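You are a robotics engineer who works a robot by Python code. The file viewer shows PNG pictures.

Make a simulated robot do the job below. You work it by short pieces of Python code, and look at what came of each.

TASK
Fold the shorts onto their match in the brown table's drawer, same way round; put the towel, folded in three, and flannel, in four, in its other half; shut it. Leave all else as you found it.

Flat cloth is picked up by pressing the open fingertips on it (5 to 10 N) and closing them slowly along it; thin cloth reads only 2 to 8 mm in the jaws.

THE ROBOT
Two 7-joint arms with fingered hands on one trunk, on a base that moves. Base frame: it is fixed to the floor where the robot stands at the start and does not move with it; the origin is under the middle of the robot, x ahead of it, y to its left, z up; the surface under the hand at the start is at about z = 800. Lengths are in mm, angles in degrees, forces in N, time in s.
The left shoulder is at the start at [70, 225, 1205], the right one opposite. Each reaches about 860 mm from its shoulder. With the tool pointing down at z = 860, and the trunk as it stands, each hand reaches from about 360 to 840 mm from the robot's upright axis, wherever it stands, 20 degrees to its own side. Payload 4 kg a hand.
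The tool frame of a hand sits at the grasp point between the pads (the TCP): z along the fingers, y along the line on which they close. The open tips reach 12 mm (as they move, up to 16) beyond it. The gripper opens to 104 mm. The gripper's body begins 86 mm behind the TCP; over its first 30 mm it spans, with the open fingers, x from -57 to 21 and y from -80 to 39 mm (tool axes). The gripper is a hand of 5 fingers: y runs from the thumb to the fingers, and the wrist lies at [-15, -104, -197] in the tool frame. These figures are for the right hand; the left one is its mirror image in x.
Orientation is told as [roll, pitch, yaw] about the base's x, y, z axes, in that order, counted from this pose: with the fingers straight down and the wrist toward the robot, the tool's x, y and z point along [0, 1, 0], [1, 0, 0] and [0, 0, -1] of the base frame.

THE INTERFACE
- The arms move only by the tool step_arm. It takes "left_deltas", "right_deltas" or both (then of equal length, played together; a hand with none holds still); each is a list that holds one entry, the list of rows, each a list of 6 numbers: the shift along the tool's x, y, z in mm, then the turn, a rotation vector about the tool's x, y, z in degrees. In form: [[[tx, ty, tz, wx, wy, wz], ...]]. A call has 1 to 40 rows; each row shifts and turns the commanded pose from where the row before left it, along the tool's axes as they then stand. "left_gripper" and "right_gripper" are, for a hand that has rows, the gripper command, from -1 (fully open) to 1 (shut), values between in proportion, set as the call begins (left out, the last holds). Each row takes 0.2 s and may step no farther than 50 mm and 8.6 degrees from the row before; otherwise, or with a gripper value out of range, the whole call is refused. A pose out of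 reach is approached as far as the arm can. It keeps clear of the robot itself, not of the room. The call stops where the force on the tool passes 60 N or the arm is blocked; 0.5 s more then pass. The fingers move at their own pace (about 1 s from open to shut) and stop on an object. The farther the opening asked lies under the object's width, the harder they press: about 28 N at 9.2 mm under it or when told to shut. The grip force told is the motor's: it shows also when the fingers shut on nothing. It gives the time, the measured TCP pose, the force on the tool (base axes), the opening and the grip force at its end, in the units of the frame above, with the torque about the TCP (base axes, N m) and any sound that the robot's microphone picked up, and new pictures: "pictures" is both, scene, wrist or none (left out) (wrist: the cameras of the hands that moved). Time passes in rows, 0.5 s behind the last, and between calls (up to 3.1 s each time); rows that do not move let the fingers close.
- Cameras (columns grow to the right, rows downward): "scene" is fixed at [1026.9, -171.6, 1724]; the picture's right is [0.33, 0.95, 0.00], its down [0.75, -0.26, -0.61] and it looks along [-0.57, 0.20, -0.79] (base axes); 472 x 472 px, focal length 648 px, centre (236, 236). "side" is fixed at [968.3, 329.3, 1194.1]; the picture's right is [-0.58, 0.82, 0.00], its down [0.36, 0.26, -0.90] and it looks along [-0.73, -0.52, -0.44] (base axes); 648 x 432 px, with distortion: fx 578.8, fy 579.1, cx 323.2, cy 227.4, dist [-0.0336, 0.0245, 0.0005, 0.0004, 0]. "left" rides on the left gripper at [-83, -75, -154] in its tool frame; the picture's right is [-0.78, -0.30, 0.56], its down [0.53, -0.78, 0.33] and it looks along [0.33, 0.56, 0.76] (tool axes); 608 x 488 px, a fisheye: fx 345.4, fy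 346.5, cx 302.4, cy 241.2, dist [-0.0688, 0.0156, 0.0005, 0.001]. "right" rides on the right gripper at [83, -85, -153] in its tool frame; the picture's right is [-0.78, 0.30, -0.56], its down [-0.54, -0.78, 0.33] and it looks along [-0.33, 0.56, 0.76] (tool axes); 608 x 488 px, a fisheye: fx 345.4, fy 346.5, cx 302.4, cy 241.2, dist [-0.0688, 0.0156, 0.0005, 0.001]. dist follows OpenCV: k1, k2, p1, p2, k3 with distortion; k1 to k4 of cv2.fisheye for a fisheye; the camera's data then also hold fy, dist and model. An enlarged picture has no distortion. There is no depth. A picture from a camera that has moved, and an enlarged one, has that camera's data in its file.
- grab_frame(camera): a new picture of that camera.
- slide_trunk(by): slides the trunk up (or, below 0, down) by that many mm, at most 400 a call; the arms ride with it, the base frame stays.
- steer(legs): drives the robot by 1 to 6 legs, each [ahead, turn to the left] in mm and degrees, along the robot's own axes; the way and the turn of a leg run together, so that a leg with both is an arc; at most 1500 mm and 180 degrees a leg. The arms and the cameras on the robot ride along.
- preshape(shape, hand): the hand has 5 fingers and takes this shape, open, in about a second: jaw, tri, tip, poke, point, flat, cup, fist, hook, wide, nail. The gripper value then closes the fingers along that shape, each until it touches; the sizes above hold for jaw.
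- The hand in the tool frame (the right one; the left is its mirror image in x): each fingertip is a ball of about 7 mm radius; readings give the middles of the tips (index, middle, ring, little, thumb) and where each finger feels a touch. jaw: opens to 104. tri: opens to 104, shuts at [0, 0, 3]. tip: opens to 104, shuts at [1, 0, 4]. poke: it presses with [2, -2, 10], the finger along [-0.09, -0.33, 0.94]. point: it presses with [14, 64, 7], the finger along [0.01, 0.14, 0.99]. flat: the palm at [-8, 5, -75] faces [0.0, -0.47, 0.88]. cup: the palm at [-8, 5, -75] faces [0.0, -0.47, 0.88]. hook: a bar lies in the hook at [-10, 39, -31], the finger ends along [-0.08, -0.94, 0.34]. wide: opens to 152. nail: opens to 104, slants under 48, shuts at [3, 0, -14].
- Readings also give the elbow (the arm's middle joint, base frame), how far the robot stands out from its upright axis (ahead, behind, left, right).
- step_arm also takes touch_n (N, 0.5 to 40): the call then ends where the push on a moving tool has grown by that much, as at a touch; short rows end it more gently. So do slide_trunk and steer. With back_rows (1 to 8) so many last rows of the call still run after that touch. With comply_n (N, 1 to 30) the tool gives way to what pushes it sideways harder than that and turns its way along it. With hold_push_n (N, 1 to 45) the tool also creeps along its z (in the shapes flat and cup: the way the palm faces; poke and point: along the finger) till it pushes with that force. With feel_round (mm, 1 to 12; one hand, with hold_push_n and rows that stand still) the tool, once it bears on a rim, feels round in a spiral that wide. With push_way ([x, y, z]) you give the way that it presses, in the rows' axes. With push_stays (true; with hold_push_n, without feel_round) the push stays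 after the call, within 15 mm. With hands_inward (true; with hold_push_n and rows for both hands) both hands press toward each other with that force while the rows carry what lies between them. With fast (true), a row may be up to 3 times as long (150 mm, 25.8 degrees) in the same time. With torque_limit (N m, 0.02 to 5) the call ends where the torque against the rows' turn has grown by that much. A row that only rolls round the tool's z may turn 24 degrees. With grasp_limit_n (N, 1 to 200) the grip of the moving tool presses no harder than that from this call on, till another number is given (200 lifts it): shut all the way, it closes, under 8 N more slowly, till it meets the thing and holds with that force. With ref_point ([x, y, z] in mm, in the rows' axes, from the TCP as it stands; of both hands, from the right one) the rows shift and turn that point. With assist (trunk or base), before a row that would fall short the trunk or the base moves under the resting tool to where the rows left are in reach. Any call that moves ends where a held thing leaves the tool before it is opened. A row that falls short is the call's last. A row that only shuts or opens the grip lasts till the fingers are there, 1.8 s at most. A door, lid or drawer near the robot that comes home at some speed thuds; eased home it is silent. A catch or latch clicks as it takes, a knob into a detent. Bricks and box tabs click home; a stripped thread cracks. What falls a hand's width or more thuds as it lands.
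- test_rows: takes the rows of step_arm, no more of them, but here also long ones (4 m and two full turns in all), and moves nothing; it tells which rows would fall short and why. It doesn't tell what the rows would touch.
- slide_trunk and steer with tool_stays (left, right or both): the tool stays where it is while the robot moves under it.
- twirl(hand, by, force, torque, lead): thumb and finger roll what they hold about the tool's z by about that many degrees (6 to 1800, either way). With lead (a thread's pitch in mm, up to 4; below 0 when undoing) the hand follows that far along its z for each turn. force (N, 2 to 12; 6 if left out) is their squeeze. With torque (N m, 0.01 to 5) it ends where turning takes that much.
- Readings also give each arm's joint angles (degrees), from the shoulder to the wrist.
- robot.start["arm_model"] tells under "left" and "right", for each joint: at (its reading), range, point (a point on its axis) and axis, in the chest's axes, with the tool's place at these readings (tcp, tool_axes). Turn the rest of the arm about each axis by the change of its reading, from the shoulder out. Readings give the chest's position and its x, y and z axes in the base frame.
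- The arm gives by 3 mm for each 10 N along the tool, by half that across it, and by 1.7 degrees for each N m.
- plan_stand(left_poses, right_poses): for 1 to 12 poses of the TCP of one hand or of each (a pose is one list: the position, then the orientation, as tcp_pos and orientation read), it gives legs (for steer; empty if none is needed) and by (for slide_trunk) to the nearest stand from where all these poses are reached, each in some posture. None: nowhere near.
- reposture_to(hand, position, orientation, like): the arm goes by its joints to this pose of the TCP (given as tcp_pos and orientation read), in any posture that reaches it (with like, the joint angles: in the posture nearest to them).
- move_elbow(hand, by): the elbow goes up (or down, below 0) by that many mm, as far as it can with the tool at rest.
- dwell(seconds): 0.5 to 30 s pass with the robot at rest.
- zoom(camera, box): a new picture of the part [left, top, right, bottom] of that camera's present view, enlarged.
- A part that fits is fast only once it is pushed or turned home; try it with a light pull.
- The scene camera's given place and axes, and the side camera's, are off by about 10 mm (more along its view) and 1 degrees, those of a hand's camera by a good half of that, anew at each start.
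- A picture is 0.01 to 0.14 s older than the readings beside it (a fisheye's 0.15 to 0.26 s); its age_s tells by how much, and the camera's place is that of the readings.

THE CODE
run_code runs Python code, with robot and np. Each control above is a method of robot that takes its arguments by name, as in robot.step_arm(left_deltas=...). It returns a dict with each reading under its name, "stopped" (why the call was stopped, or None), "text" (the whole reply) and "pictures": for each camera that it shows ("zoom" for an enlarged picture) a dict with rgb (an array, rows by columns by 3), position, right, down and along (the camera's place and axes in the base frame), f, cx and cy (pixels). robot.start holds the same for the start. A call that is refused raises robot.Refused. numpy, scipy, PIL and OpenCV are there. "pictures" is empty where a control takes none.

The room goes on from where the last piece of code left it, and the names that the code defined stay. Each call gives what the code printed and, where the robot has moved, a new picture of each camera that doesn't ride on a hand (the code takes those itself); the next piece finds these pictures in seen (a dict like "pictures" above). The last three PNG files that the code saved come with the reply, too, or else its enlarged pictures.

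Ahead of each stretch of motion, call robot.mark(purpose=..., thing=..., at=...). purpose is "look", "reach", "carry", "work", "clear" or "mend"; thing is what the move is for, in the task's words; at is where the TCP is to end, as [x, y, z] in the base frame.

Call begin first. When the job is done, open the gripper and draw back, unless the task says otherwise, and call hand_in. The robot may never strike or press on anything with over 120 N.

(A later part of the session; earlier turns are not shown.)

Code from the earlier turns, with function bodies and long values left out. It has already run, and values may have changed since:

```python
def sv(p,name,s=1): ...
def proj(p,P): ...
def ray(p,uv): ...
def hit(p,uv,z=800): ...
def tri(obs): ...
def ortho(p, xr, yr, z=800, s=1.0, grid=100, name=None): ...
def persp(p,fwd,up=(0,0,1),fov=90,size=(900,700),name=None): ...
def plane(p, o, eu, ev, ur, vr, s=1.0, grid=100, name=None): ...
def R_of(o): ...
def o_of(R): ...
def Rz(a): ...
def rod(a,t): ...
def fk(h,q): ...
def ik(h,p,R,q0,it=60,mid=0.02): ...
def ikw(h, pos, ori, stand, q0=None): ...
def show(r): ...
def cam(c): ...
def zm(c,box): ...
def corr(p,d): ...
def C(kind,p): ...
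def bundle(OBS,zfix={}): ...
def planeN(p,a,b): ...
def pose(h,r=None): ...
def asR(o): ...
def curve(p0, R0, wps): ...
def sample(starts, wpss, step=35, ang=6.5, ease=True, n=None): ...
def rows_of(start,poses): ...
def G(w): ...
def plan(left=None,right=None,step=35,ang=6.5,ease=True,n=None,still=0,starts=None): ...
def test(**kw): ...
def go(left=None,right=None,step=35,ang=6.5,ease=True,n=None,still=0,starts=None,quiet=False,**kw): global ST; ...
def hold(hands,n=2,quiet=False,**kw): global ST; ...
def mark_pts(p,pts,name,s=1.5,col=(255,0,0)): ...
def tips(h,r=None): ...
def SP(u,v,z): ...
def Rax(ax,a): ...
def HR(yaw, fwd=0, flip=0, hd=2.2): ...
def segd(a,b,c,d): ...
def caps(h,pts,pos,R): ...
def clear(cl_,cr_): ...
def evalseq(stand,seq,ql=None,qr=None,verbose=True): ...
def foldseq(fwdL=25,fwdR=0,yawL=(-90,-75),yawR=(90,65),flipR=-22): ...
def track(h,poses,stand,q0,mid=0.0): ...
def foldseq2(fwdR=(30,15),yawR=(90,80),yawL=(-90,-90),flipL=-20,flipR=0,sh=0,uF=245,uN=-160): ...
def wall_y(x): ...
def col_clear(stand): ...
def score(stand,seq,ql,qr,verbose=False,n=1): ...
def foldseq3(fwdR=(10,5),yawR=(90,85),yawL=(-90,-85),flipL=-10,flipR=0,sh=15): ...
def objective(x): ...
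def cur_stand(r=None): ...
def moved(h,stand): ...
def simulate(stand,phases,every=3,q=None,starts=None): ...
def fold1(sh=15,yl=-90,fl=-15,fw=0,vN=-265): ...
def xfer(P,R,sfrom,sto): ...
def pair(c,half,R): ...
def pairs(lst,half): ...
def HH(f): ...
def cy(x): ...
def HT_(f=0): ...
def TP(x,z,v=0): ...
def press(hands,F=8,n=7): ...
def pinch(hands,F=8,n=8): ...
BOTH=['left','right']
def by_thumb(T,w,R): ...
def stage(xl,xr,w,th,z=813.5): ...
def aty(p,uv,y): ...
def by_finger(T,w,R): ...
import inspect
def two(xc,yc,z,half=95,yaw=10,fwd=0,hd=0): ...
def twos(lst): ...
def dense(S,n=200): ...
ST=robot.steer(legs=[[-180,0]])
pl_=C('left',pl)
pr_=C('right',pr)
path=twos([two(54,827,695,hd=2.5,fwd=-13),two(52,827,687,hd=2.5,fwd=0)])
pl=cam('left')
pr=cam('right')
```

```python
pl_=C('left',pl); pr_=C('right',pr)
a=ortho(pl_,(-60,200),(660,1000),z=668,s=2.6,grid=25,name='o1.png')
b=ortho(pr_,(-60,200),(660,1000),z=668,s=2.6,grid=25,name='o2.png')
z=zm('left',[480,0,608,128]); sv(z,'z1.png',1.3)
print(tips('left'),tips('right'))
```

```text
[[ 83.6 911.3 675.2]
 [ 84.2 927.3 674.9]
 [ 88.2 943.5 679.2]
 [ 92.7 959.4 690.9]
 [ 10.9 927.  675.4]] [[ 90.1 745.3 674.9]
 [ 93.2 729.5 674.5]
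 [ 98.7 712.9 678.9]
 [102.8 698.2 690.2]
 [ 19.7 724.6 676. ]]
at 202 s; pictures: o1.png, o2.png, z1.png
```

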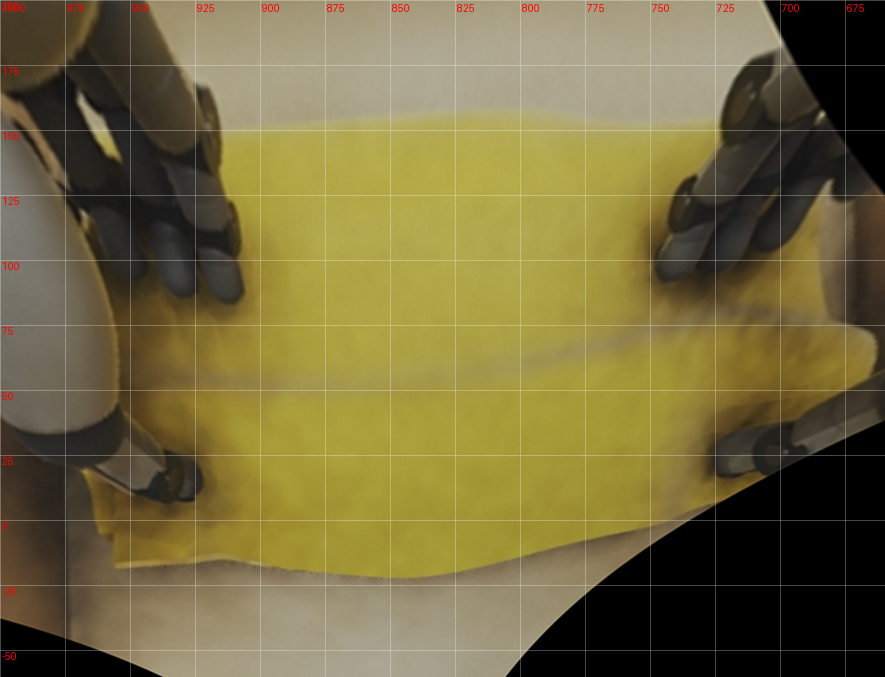

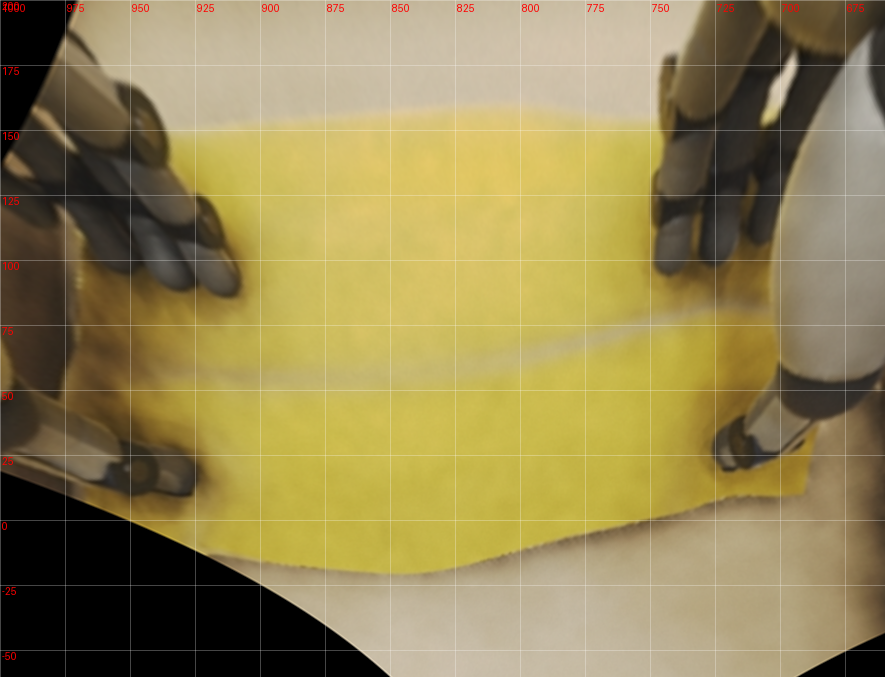

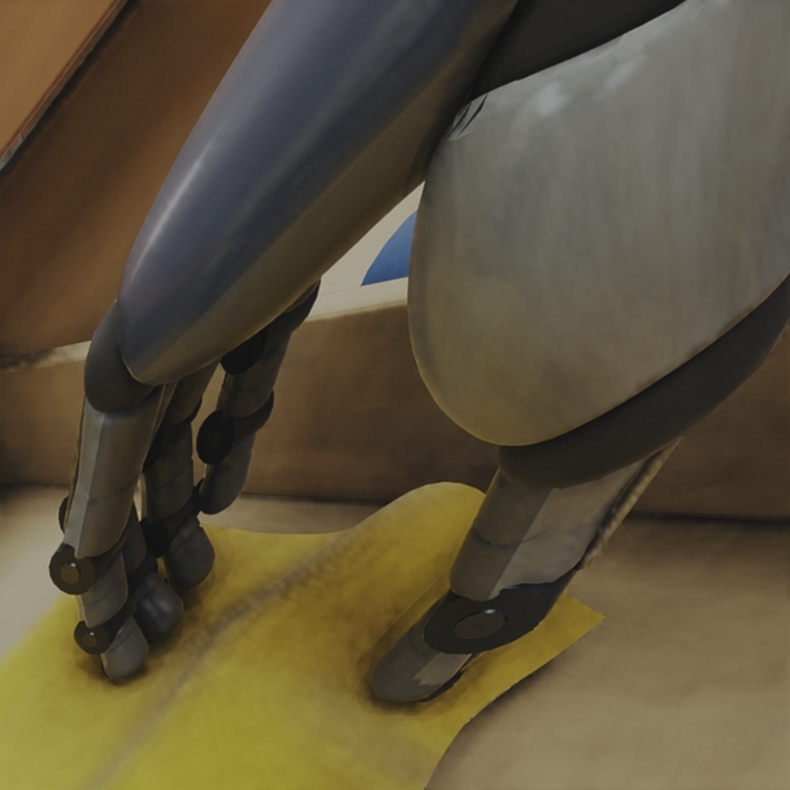

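```python
robot.mark(purpose='work',thing='towel',at=[45,730,676])
hold(['right'],3,hold_push_n=6,quiet=True)
print(ST['right_tcp_pos'],ST['right_wrist_force'])
ST=robot.step_arm(right_deltas=[[[0,-8,0,0,0,0],[0,-4,0,0,0,0],[0]*6]],right_gripper=G(82),hold_push_n=6); show(ST)
pl=cam('left'); pr=cam('right')
pl_=C('left',pl); pr_=C('right',pr)
b=ortho(pr_,(-60,200),(660,1000),z=668,s=2.6,grid=25,name='o2.png')
z=zm('left',[480,0,608,128]); sv(z,'z1.png',1.3)
sv(pr,'r.png',2)
```

```text
[56.3, 732.5, 676.1] [2.3, 0.9, 5.9]
stopped: None t 203.9 base [-358.5, 852.4, 3.5] chest [-359.7, 850.9, 1204.2]
left [47.9, 922.1, 678.9] [-0.2, 0.3, -7.6] F [-1.3, 0.2, 3.6] w 59.3 ff 0.1 q [16.5, 25.9, -64.8, 102.5, -5.2, -65.2, 60.0] el [-216.0, 1213.0, 914.0]
right [44.9, 729.9, 675.4] [0.1, -0.4, 12.4] F [2.9, 0.4, 2.3] w 80.7 ff 8.6 q [3.5, 36.8, -50.4, 109.1, -3.9, -56.6, 53.8] el [-236.0, 447.0, 932.0]
  > right joints allow a turn about the tool's z of: [100.0, -60.0]
at 205 s; pictures: scene, side, o2.png, z1.png, r.png
```

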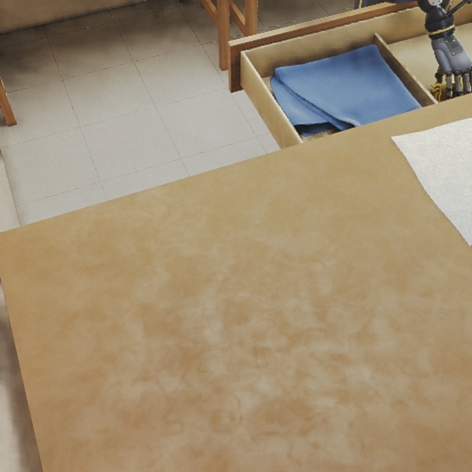

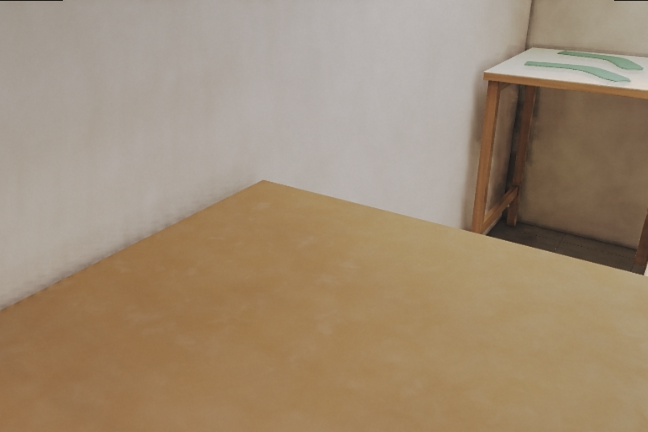

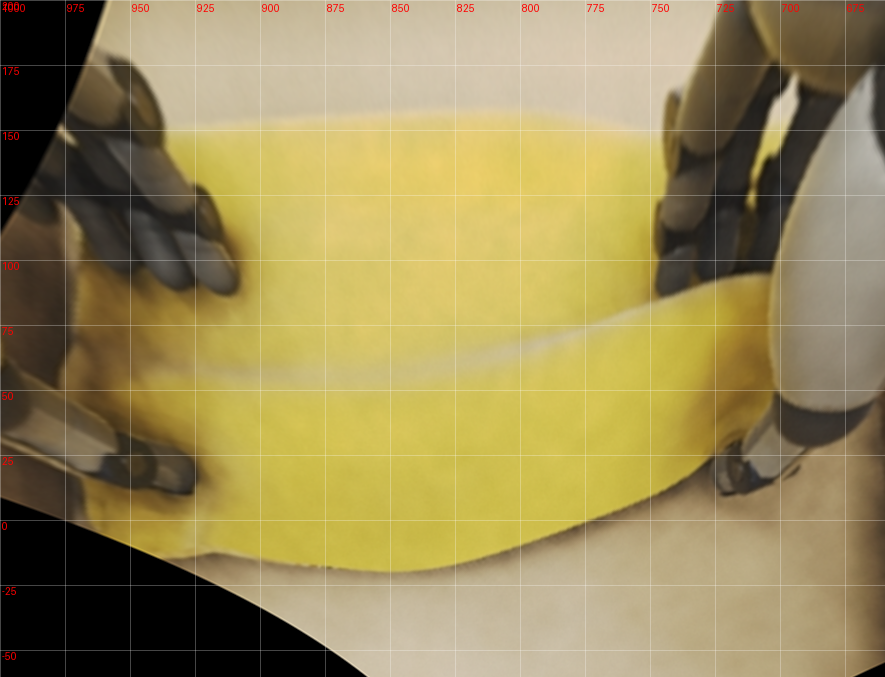

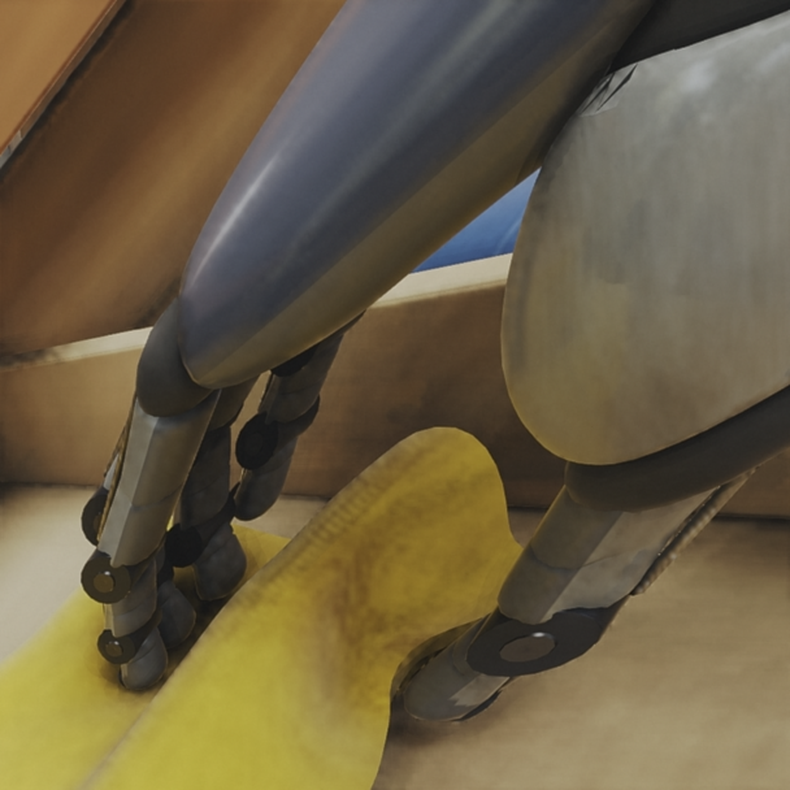

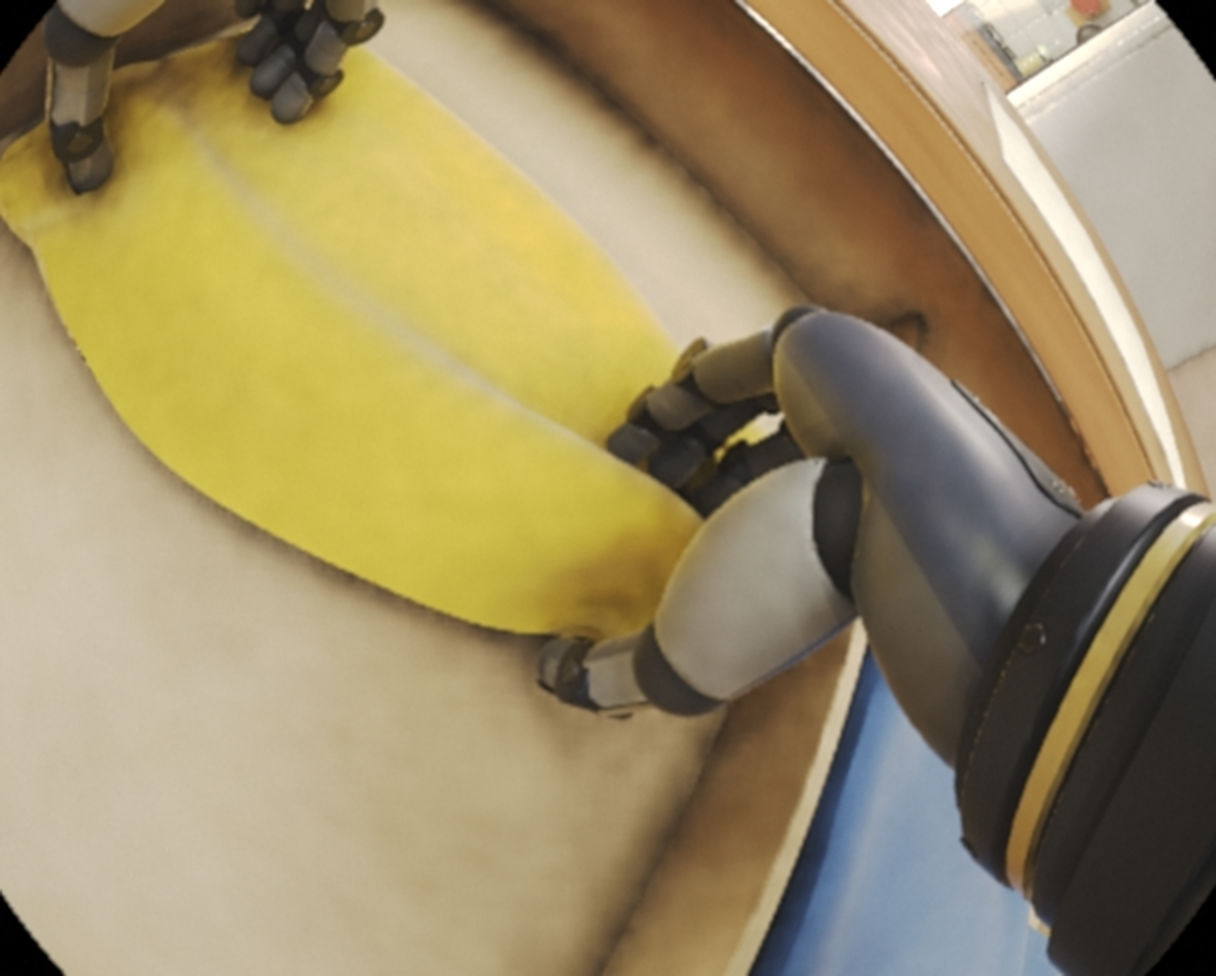

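```python
print(ST['text'])
pl=cam('left'); pr=cam('right')
pl_=C('left',pl); pr_=C('right',pr)
z=zm('left',[480,0,608,128]); sv(z,'z1.png',1.3)
z=zm('right',[230,190,410,370]); sv(z,'z2.png',1.3)
sv(pr,'r.png',2)
print(tips('right'), proj(pr_,tips('right'))*2)
```

```text
t: 203.9
left_tcp_pos: [47.9, 922.1, 678.9]
left_orientation: [-0.2, 0.3, -7.6]
left_wrist_force: [-1.3, 0.2, 3.6]
left_ft_torque: [-0.14, 0.06, 0.01]
left_width: 59.3
left_finger_force: 0.1
left_shape: jaw
left_fingertips: [[-5.9, 36.8, 3.4], [10.0, 35.3, 3.7], [26.6, 37.1, -0.7], [42.9, 39.3, -12.5], [0.2, -35.7, 4.4]]
left_joint angles: [16.5, 25.9, -64.8, 102.5, -5.2, -65.2, 60.0]
left_elbow: [-216.0, 1213.0, 914.0]
right_tcp_pos: [44.9, 729.9, 675.4]
right_orientation: [0.1, -0.4, 12.4]
right_wrist_force: [2.9, 0.4, 2.3]
right_ft_torque: [0.15, 0.43, -0.08]
right_width: 80.7
right_finger_force: 8.6
right_shape: jaw
right_fingertips: [[5.8, 48.4, 4.4], [-10.4, 49.7, 4.1], [-26.4, 47.0, 0.7], [-41.8, 45.7, -14.8], [0.3, -42.5, 3.6]]
right_joint angles: [3.5, 36.8, -50.4, 109.1, -3.9, -56.6, 53.8]
right_elbow: [-236.0, 447.0, 932.0]
right joints allow a turn about the tool's z of: [100.0, -60.0]
trunk travel left (down, up): [-699.0, 241.0]
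robot x, y, heading: [-358.5, 852.4, 3.5]
stands out: [480.0, 270.0, 420.0, 490.0]
chest position: [-359.7, 850.9, 1204.2]
chest axes: [[0.9983, 0.0591, 0.0002], [-0.0591, 0.9983, 0.0], [-0.0002, 0.0, 1.0]]
[[ 91.  746.  671.3]
 [ 95.7 730.4 671.6]
 [ 96.5 714.2 675. ]
 [ 98.4 698.8 690.4]
 [  3.4 721.1 671.5]] [[619.2 435.6]
 [658.3 459.8]
 [697.9 488.6]
 [760.8 501.4]
 [535.6 702.5]]
at 205 s; pictures: z1.png, z2.png, r.png
```

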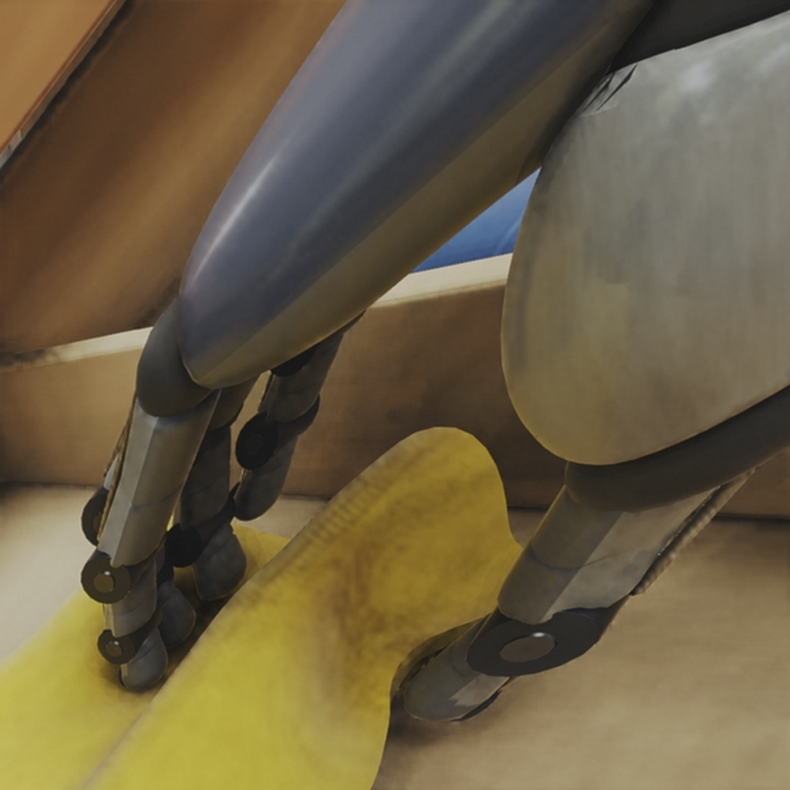

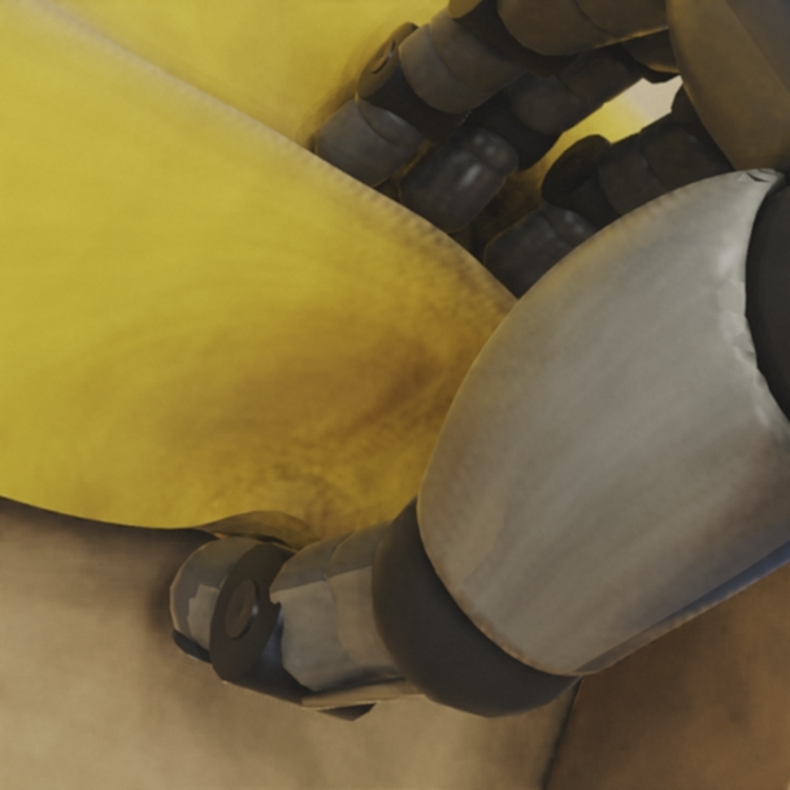

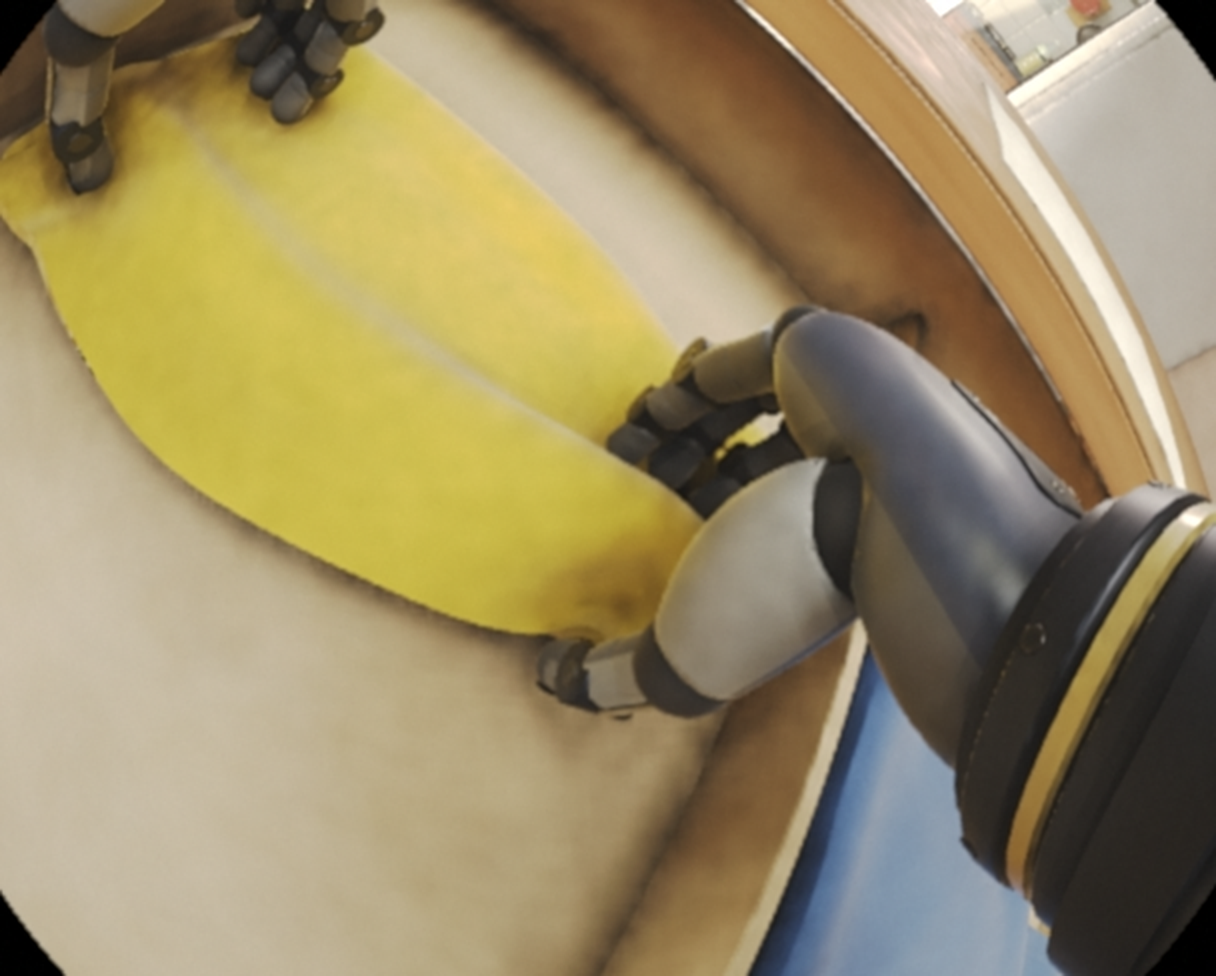

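```python
print(G(58),G(82),G(104),G(0))
r=robot.grab_frame(camera='right'); print({k:v for k,v in r.items() if k not in ('pictures',)})
```

```text
-0.11538461538461542 -0.5769230769230769 -1.0 1.0
{'stopped': None, 'text': 'taken', 'taken': ''}
at 205 s; pictures: none, as the robot has not moved
```

```python
pL=pose('left');pR=pose('right')
f0=pR[0]+pR[1]@np.array([0,48.5,4.1])
R1=HR(10,-12,0,2.5)
p1=f0-R1@np.array([0,48.5,4.1])
Ux=np.array([np.cos(np.radians(2.5)),np.sin(np.radians(2.5)),0])
path=dict(left=[pL,(pL[0]+32*Ux,pL[1])],right=[(p1,R1),(p1+44*Ux,R1)])
a=plan(**path,step=9,ang=5,ease=False);print(np.round(a['left_deltas'][0],1),np.round(a['right_deltas'][0],1))
robot.mark(purpose='mend',thing='towel',at=[float(v) for v in (p1+44*Ux).round()])
go(**path,step=9,ang=5,ease=False,hold_push_n=5)
pl=cam('left'); pr=cam('right')
pl_=C('left',pl); pr_=C('right',pr)
b=ortho(pr_,(-40,220),(660,1000),z=668,s=2.6,grid=25,name='o2.png')
z=zm('left',[480,0,608,128]); sv(z,'z1.png',1.3)
sv(pr,'r.png',2)
```

```text
[[ 0.   0.   0.  -0.   0.   0. ]
 [ 0.   0.   0.   0.   0.   0. ]
 [ 0.   0.1 -0.   0.   0.   0. ]
 [ 0.4  2.3 -0.   0.   0.   0. ]
 [ 0.8  4.7 -0.   0.   0.   0. ]
 [ 1.2  6.7 -0.   0.   0.   0. ]
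 [ 1.5  8.3 -0.   0.   0.   0. ]
 [ 1.7  9.4 -0.1  0.   0.   0. ]] [[-0.1  0.3 -5.2  4.5  0.7 -0. ]
 [-0.1  0.5 -4.1  4.5  0.7 -0. ]
 [-0.2  1.1 -1.2  3.1  0.5 -0. ]
 [-0.7  3.7 -0.8  0.   0.   0. ]
 [-1.1  6.5 -1.4  0.   0.   0. ]
 [-1.5  8.8 -1.9  0.   0.   0. ]
 [-1.9 10.7 -2.3  0.   0.   0. ]
 [-2.1 12.2 -2.6  0.   0.   0. ]]
stopped: None t 206.8 base [-358.5, 852.4, 3.5] chest [-360.5, 850.9, 1204.2]
left [78.3, 922.4, 677.4] [-0.2, 0.4, -7.7] F [-3.4, -0.2, 5.9] w 59.7 ff 8.1 q [19.6, 24.0, -63.5, 97.6, -2.0, -63.1, 57.6] el [-198.0, 1204.0, 916.0]
right [89.4, 732.0, 680.7] [2.0, 11.8, 12.6] F [0.3, 1.3, 8.6] w 56.2 ff 0.7 q [16.6, 33.1, -49.8, 99.6, 18.8, -64.8, 42.0] el [-173.0, 469.0, 935.0]
  > left joints allow a turn about the tool's z of: [220.0, -80.0]
  > right joints allow a turn about the tool's z of: [100.0, -190.0]
at 208 s; pictures: scene, side, o2.png, z1.png, r.png
```

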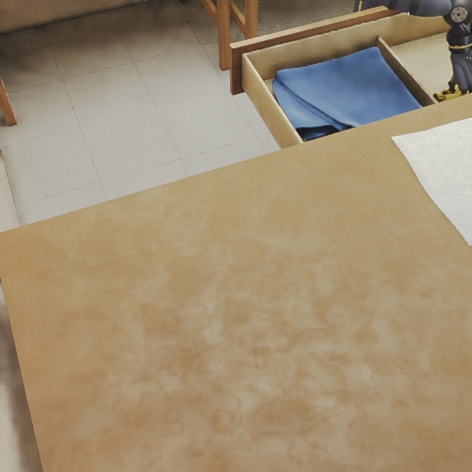

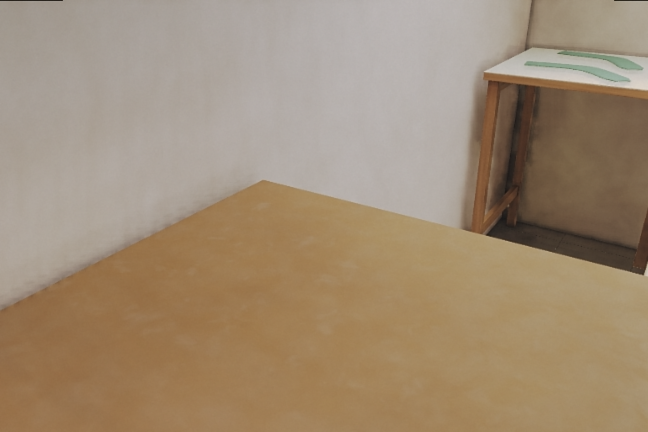

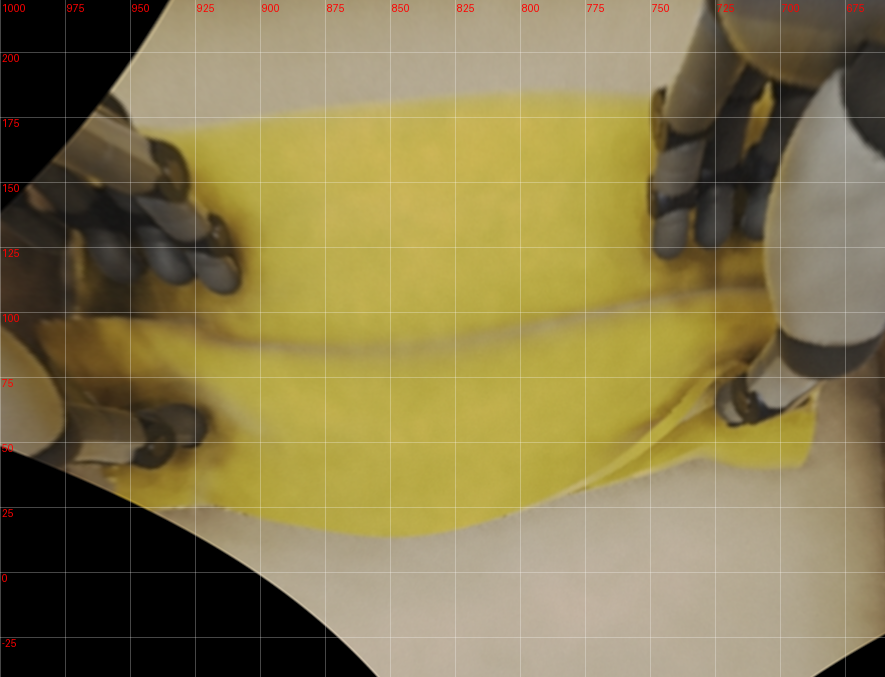

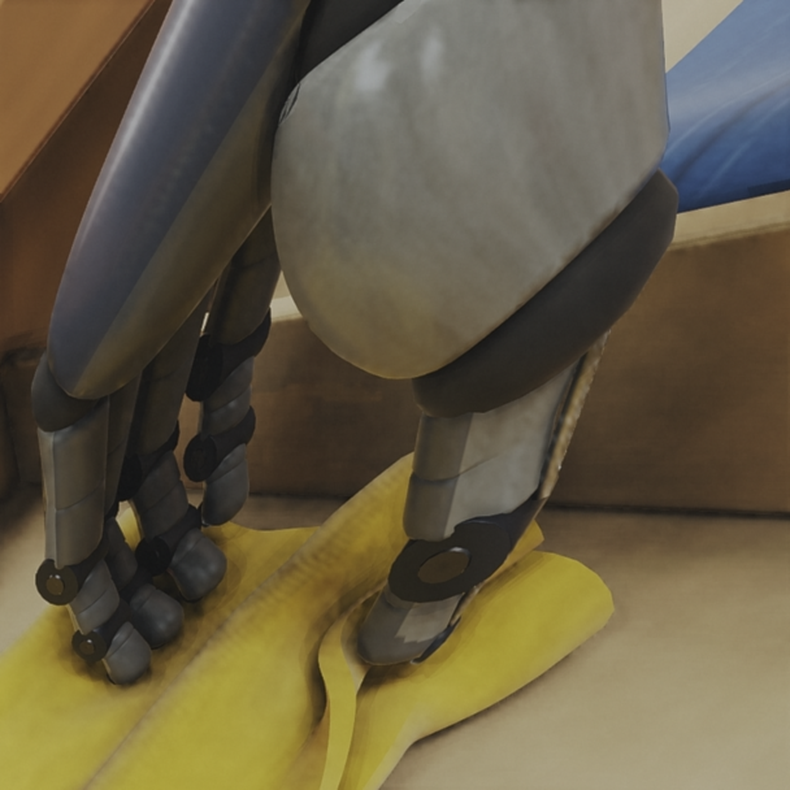

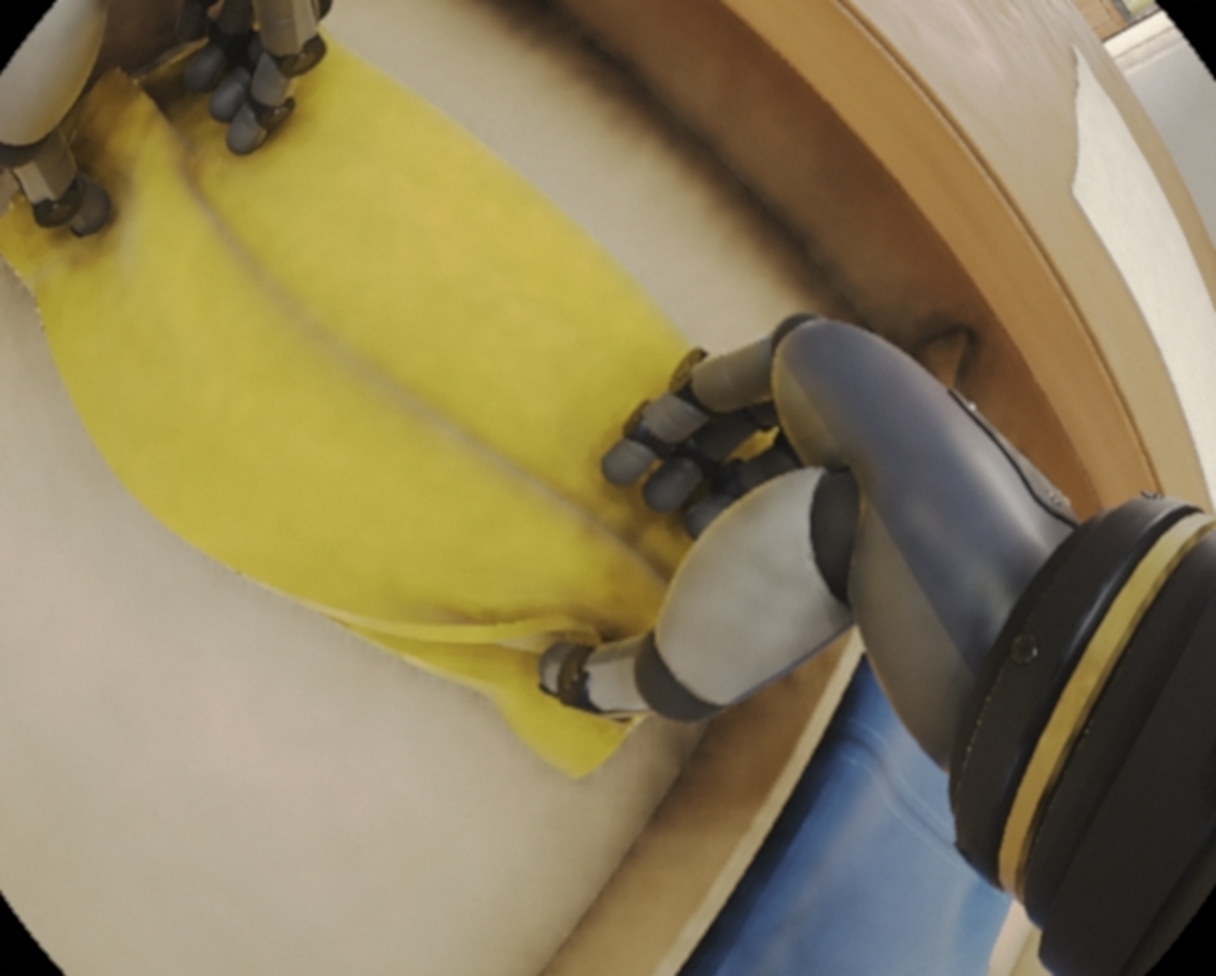

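```python
pL=pose('left');pR=pose('right')
robot.mark(purpose='mend',thing='towel',at=[78,922,725])
def rows_base(h,ds):
    R=pose(h)[1];return [[list(R.T@np.array(d,float))+[0,0,0] for d in ds]]
ds=[[0,0,0],[0,0,6],[0,0,18],[0,0,22]]
ST=robot.step_arm(left_deltas=rows_base('left',ds),right_deltas=rows_base('right',ds),left_gripper=G(76),right_gripper=G(96)); show(ST)
pl=cam('left'); pr=cam('right')
pl_=C('left',pl); pr_=C('right',pr)
b=ortho(pr_,(-40,240),(660,1000),z=668,s=2.6,grid=25,name='o2.png')
sv(pl,'l.png',2);sv(pr,'r.png',2)
```

```text
stopped: None t 210.2 base [-358.5, 852.4, 3.5] chest [-359.2, 850.9, 1204.1]
left [79.1, 923.4, 722.1] [-0.2, 0.3, -7.7] F [-0.3, 0.1, 0.9] w 78.8 ff 0.0 q [21.0, 25.4, -61.7, 105.5, 1.0, -70.2, 55.4] el [-192.0, 1212.0, 922.0]
right [89.3, 731.0, 723.7] [2.0, 12.2, 12.6] F [1.6, 1.3, 0.5] w 94.4 ff 0.2 q [18.2, 34.9, -48.0, 106.7, 21.7, -71.9, 42.2] el [-166.0, 460.0, 943.0]
  > left joints allow a turn about the tool's z of: [230.0, -80.0]
  > right joints allow a turn about the tool's z of: [70.0, -200.0]
at 210 s; pictures: scene, side, o2.png, l.png, r.png
```

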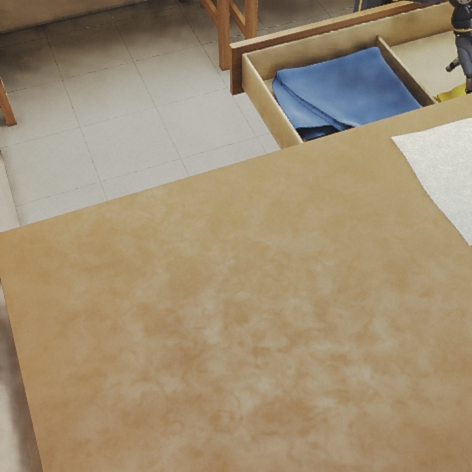

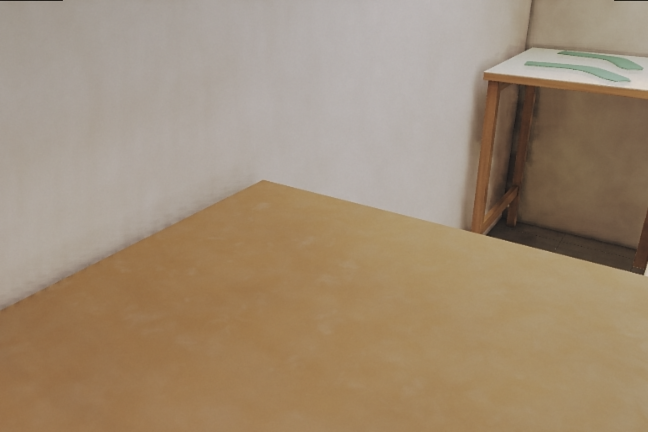

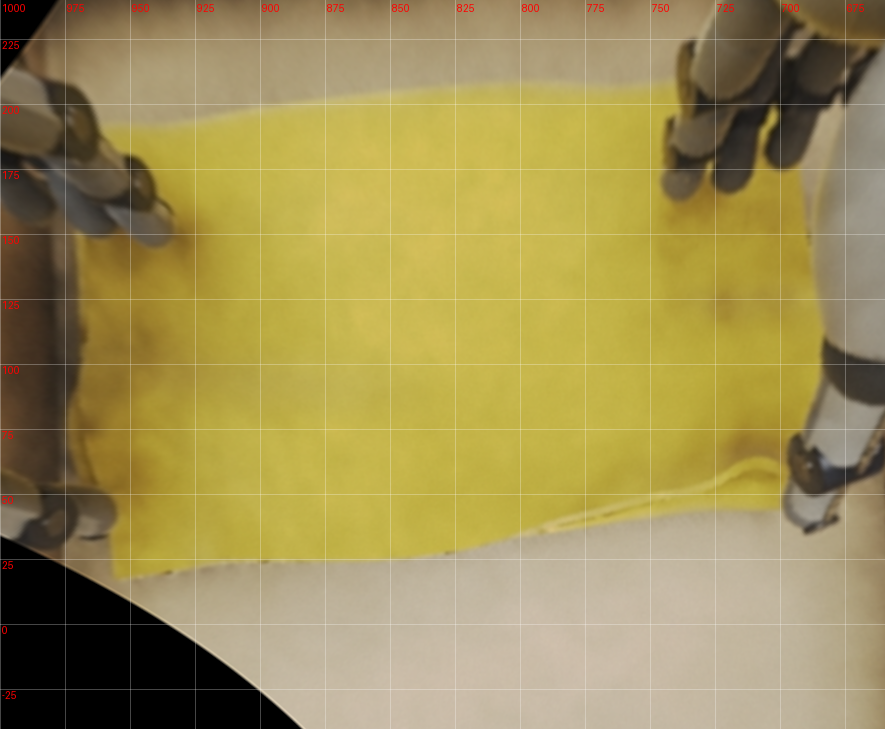

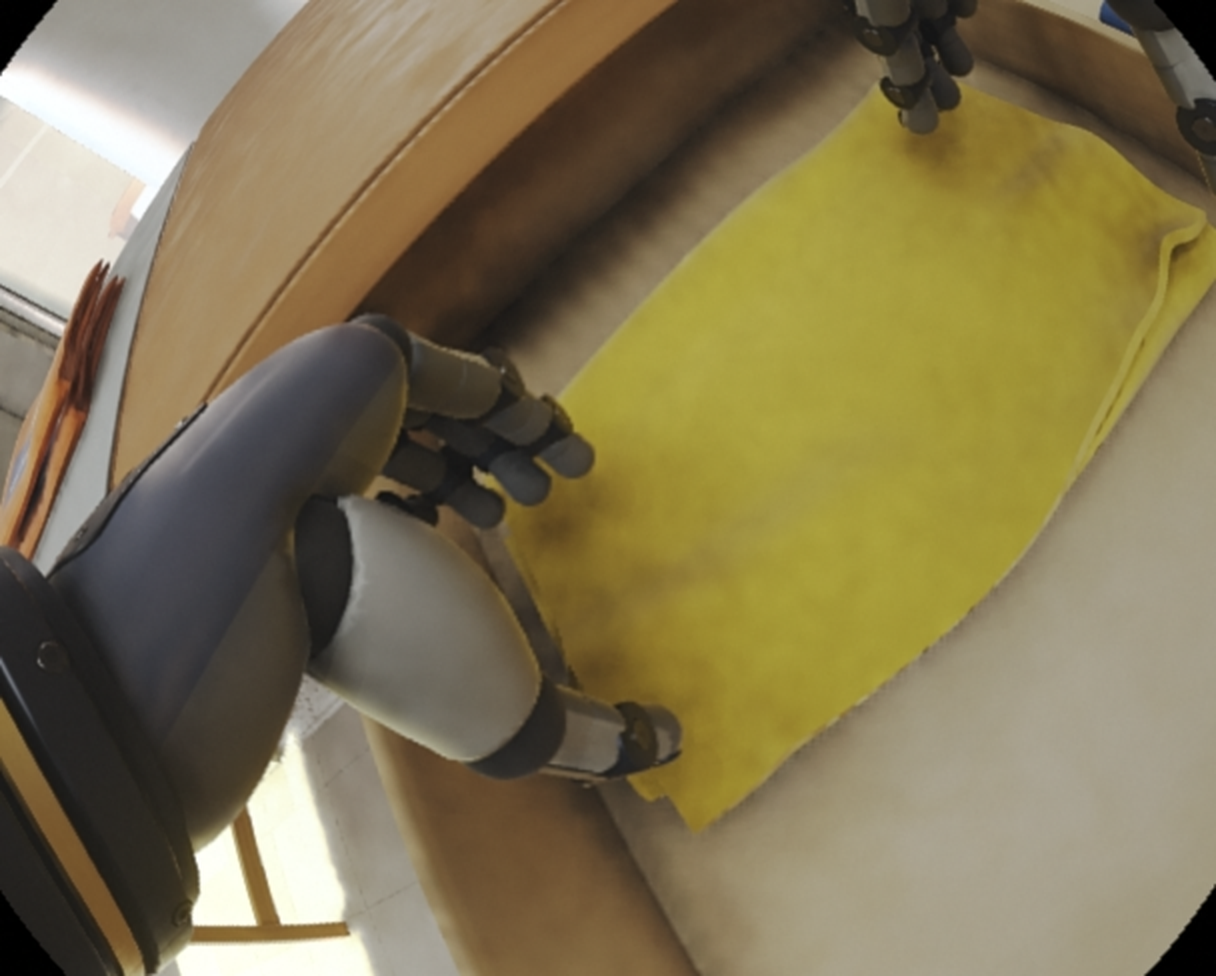

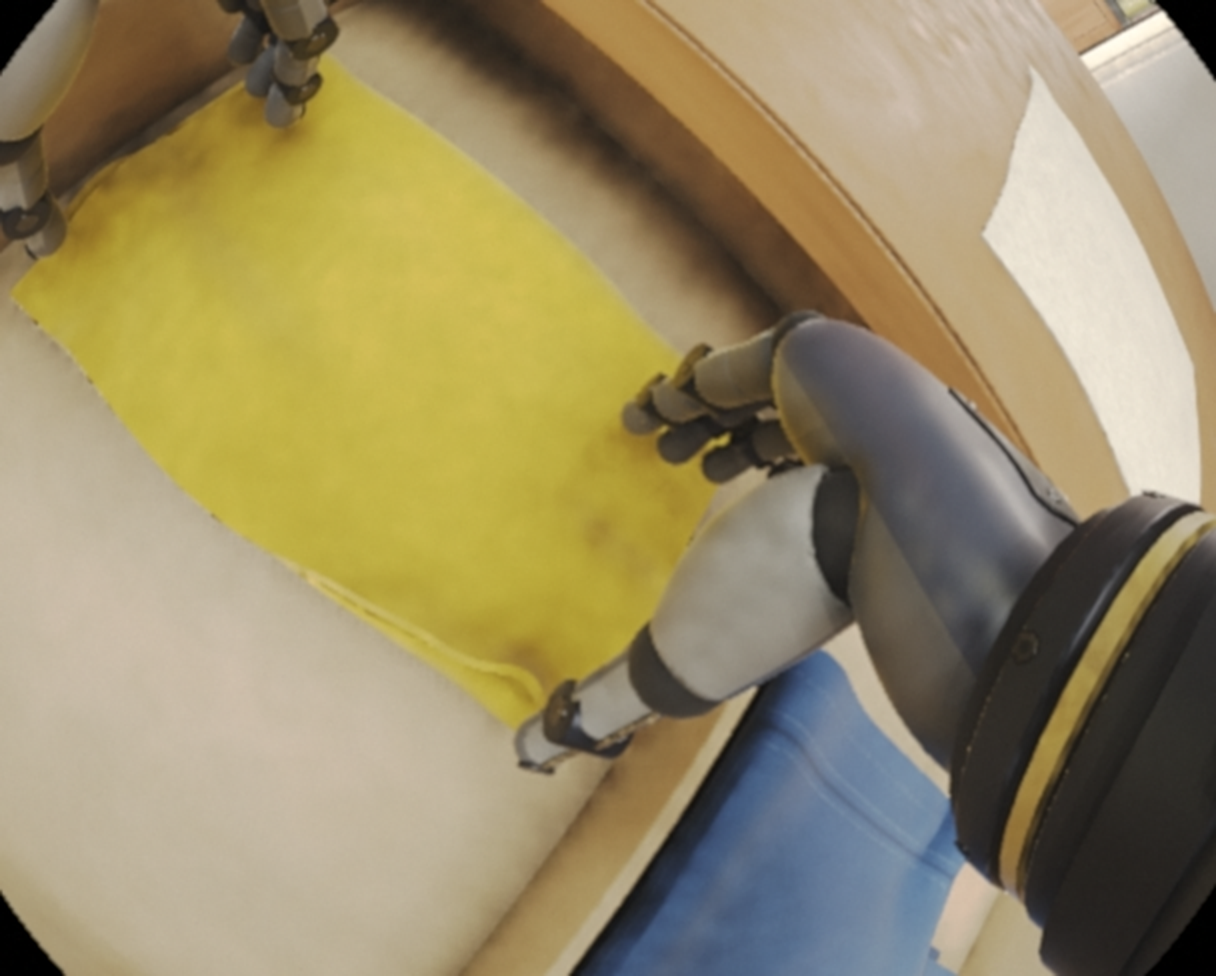

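```python
def face(xc,yc,z,roll=0,near='left',d=95,hd=0,yaw=90):
    # two hands facing each other on a line along u; roll>0: fingers lean to +v (stub points to -v)
    u=np.array([np.cos(np.radians(hd)),np.sin(np.radians(hd)),0]);c=np.array([xc,yc,z],float)
    s=-1 if near=='left' else 1
    return (c+s*d/2*u,HR(-yaw,0,roll,hd)),(c-s*d/2*u,HR(yaw,0,roll,hd))
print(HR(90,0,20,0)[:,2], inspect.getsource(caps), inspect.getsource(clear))
up=twos([two(85,828,800,hd=2.5,fwd=5),two(130,760,900,hd=0,fwd=10)])
q,st=simulate(cur_stand(),[('up',up)])
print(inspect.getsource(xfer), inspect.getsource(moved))
```

```text
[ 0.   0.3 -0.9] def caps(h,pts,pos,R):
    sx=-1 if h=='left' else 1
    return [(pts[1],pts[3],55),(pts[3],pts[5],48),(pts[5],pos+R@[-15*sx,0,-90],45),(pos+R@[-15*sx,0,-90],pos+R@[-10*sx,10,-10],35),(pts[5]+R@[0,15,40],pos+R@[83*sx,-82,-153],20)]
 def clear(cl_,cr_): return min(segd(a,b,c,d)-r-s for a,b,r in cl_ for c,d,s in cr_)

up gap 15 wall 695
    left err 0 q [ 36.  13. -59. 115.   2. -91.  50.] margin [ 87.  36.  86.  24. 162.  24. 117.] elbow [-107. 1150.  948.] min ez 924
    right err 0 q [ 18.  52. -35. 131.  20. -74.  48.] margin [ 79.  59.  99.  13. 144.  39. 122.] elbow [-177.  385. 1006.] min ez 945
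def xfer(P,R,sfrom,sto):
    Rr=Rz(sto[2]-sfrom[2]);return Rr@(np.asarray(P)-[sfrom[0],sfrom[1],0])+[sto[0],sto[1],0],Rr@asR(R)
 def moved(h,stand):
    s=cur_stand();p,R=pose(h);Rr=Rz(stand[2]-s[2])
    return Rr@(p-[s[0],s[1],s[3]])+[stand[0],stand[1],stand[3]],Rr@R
at 210 s; pictures: none, as the robot has not moved
```

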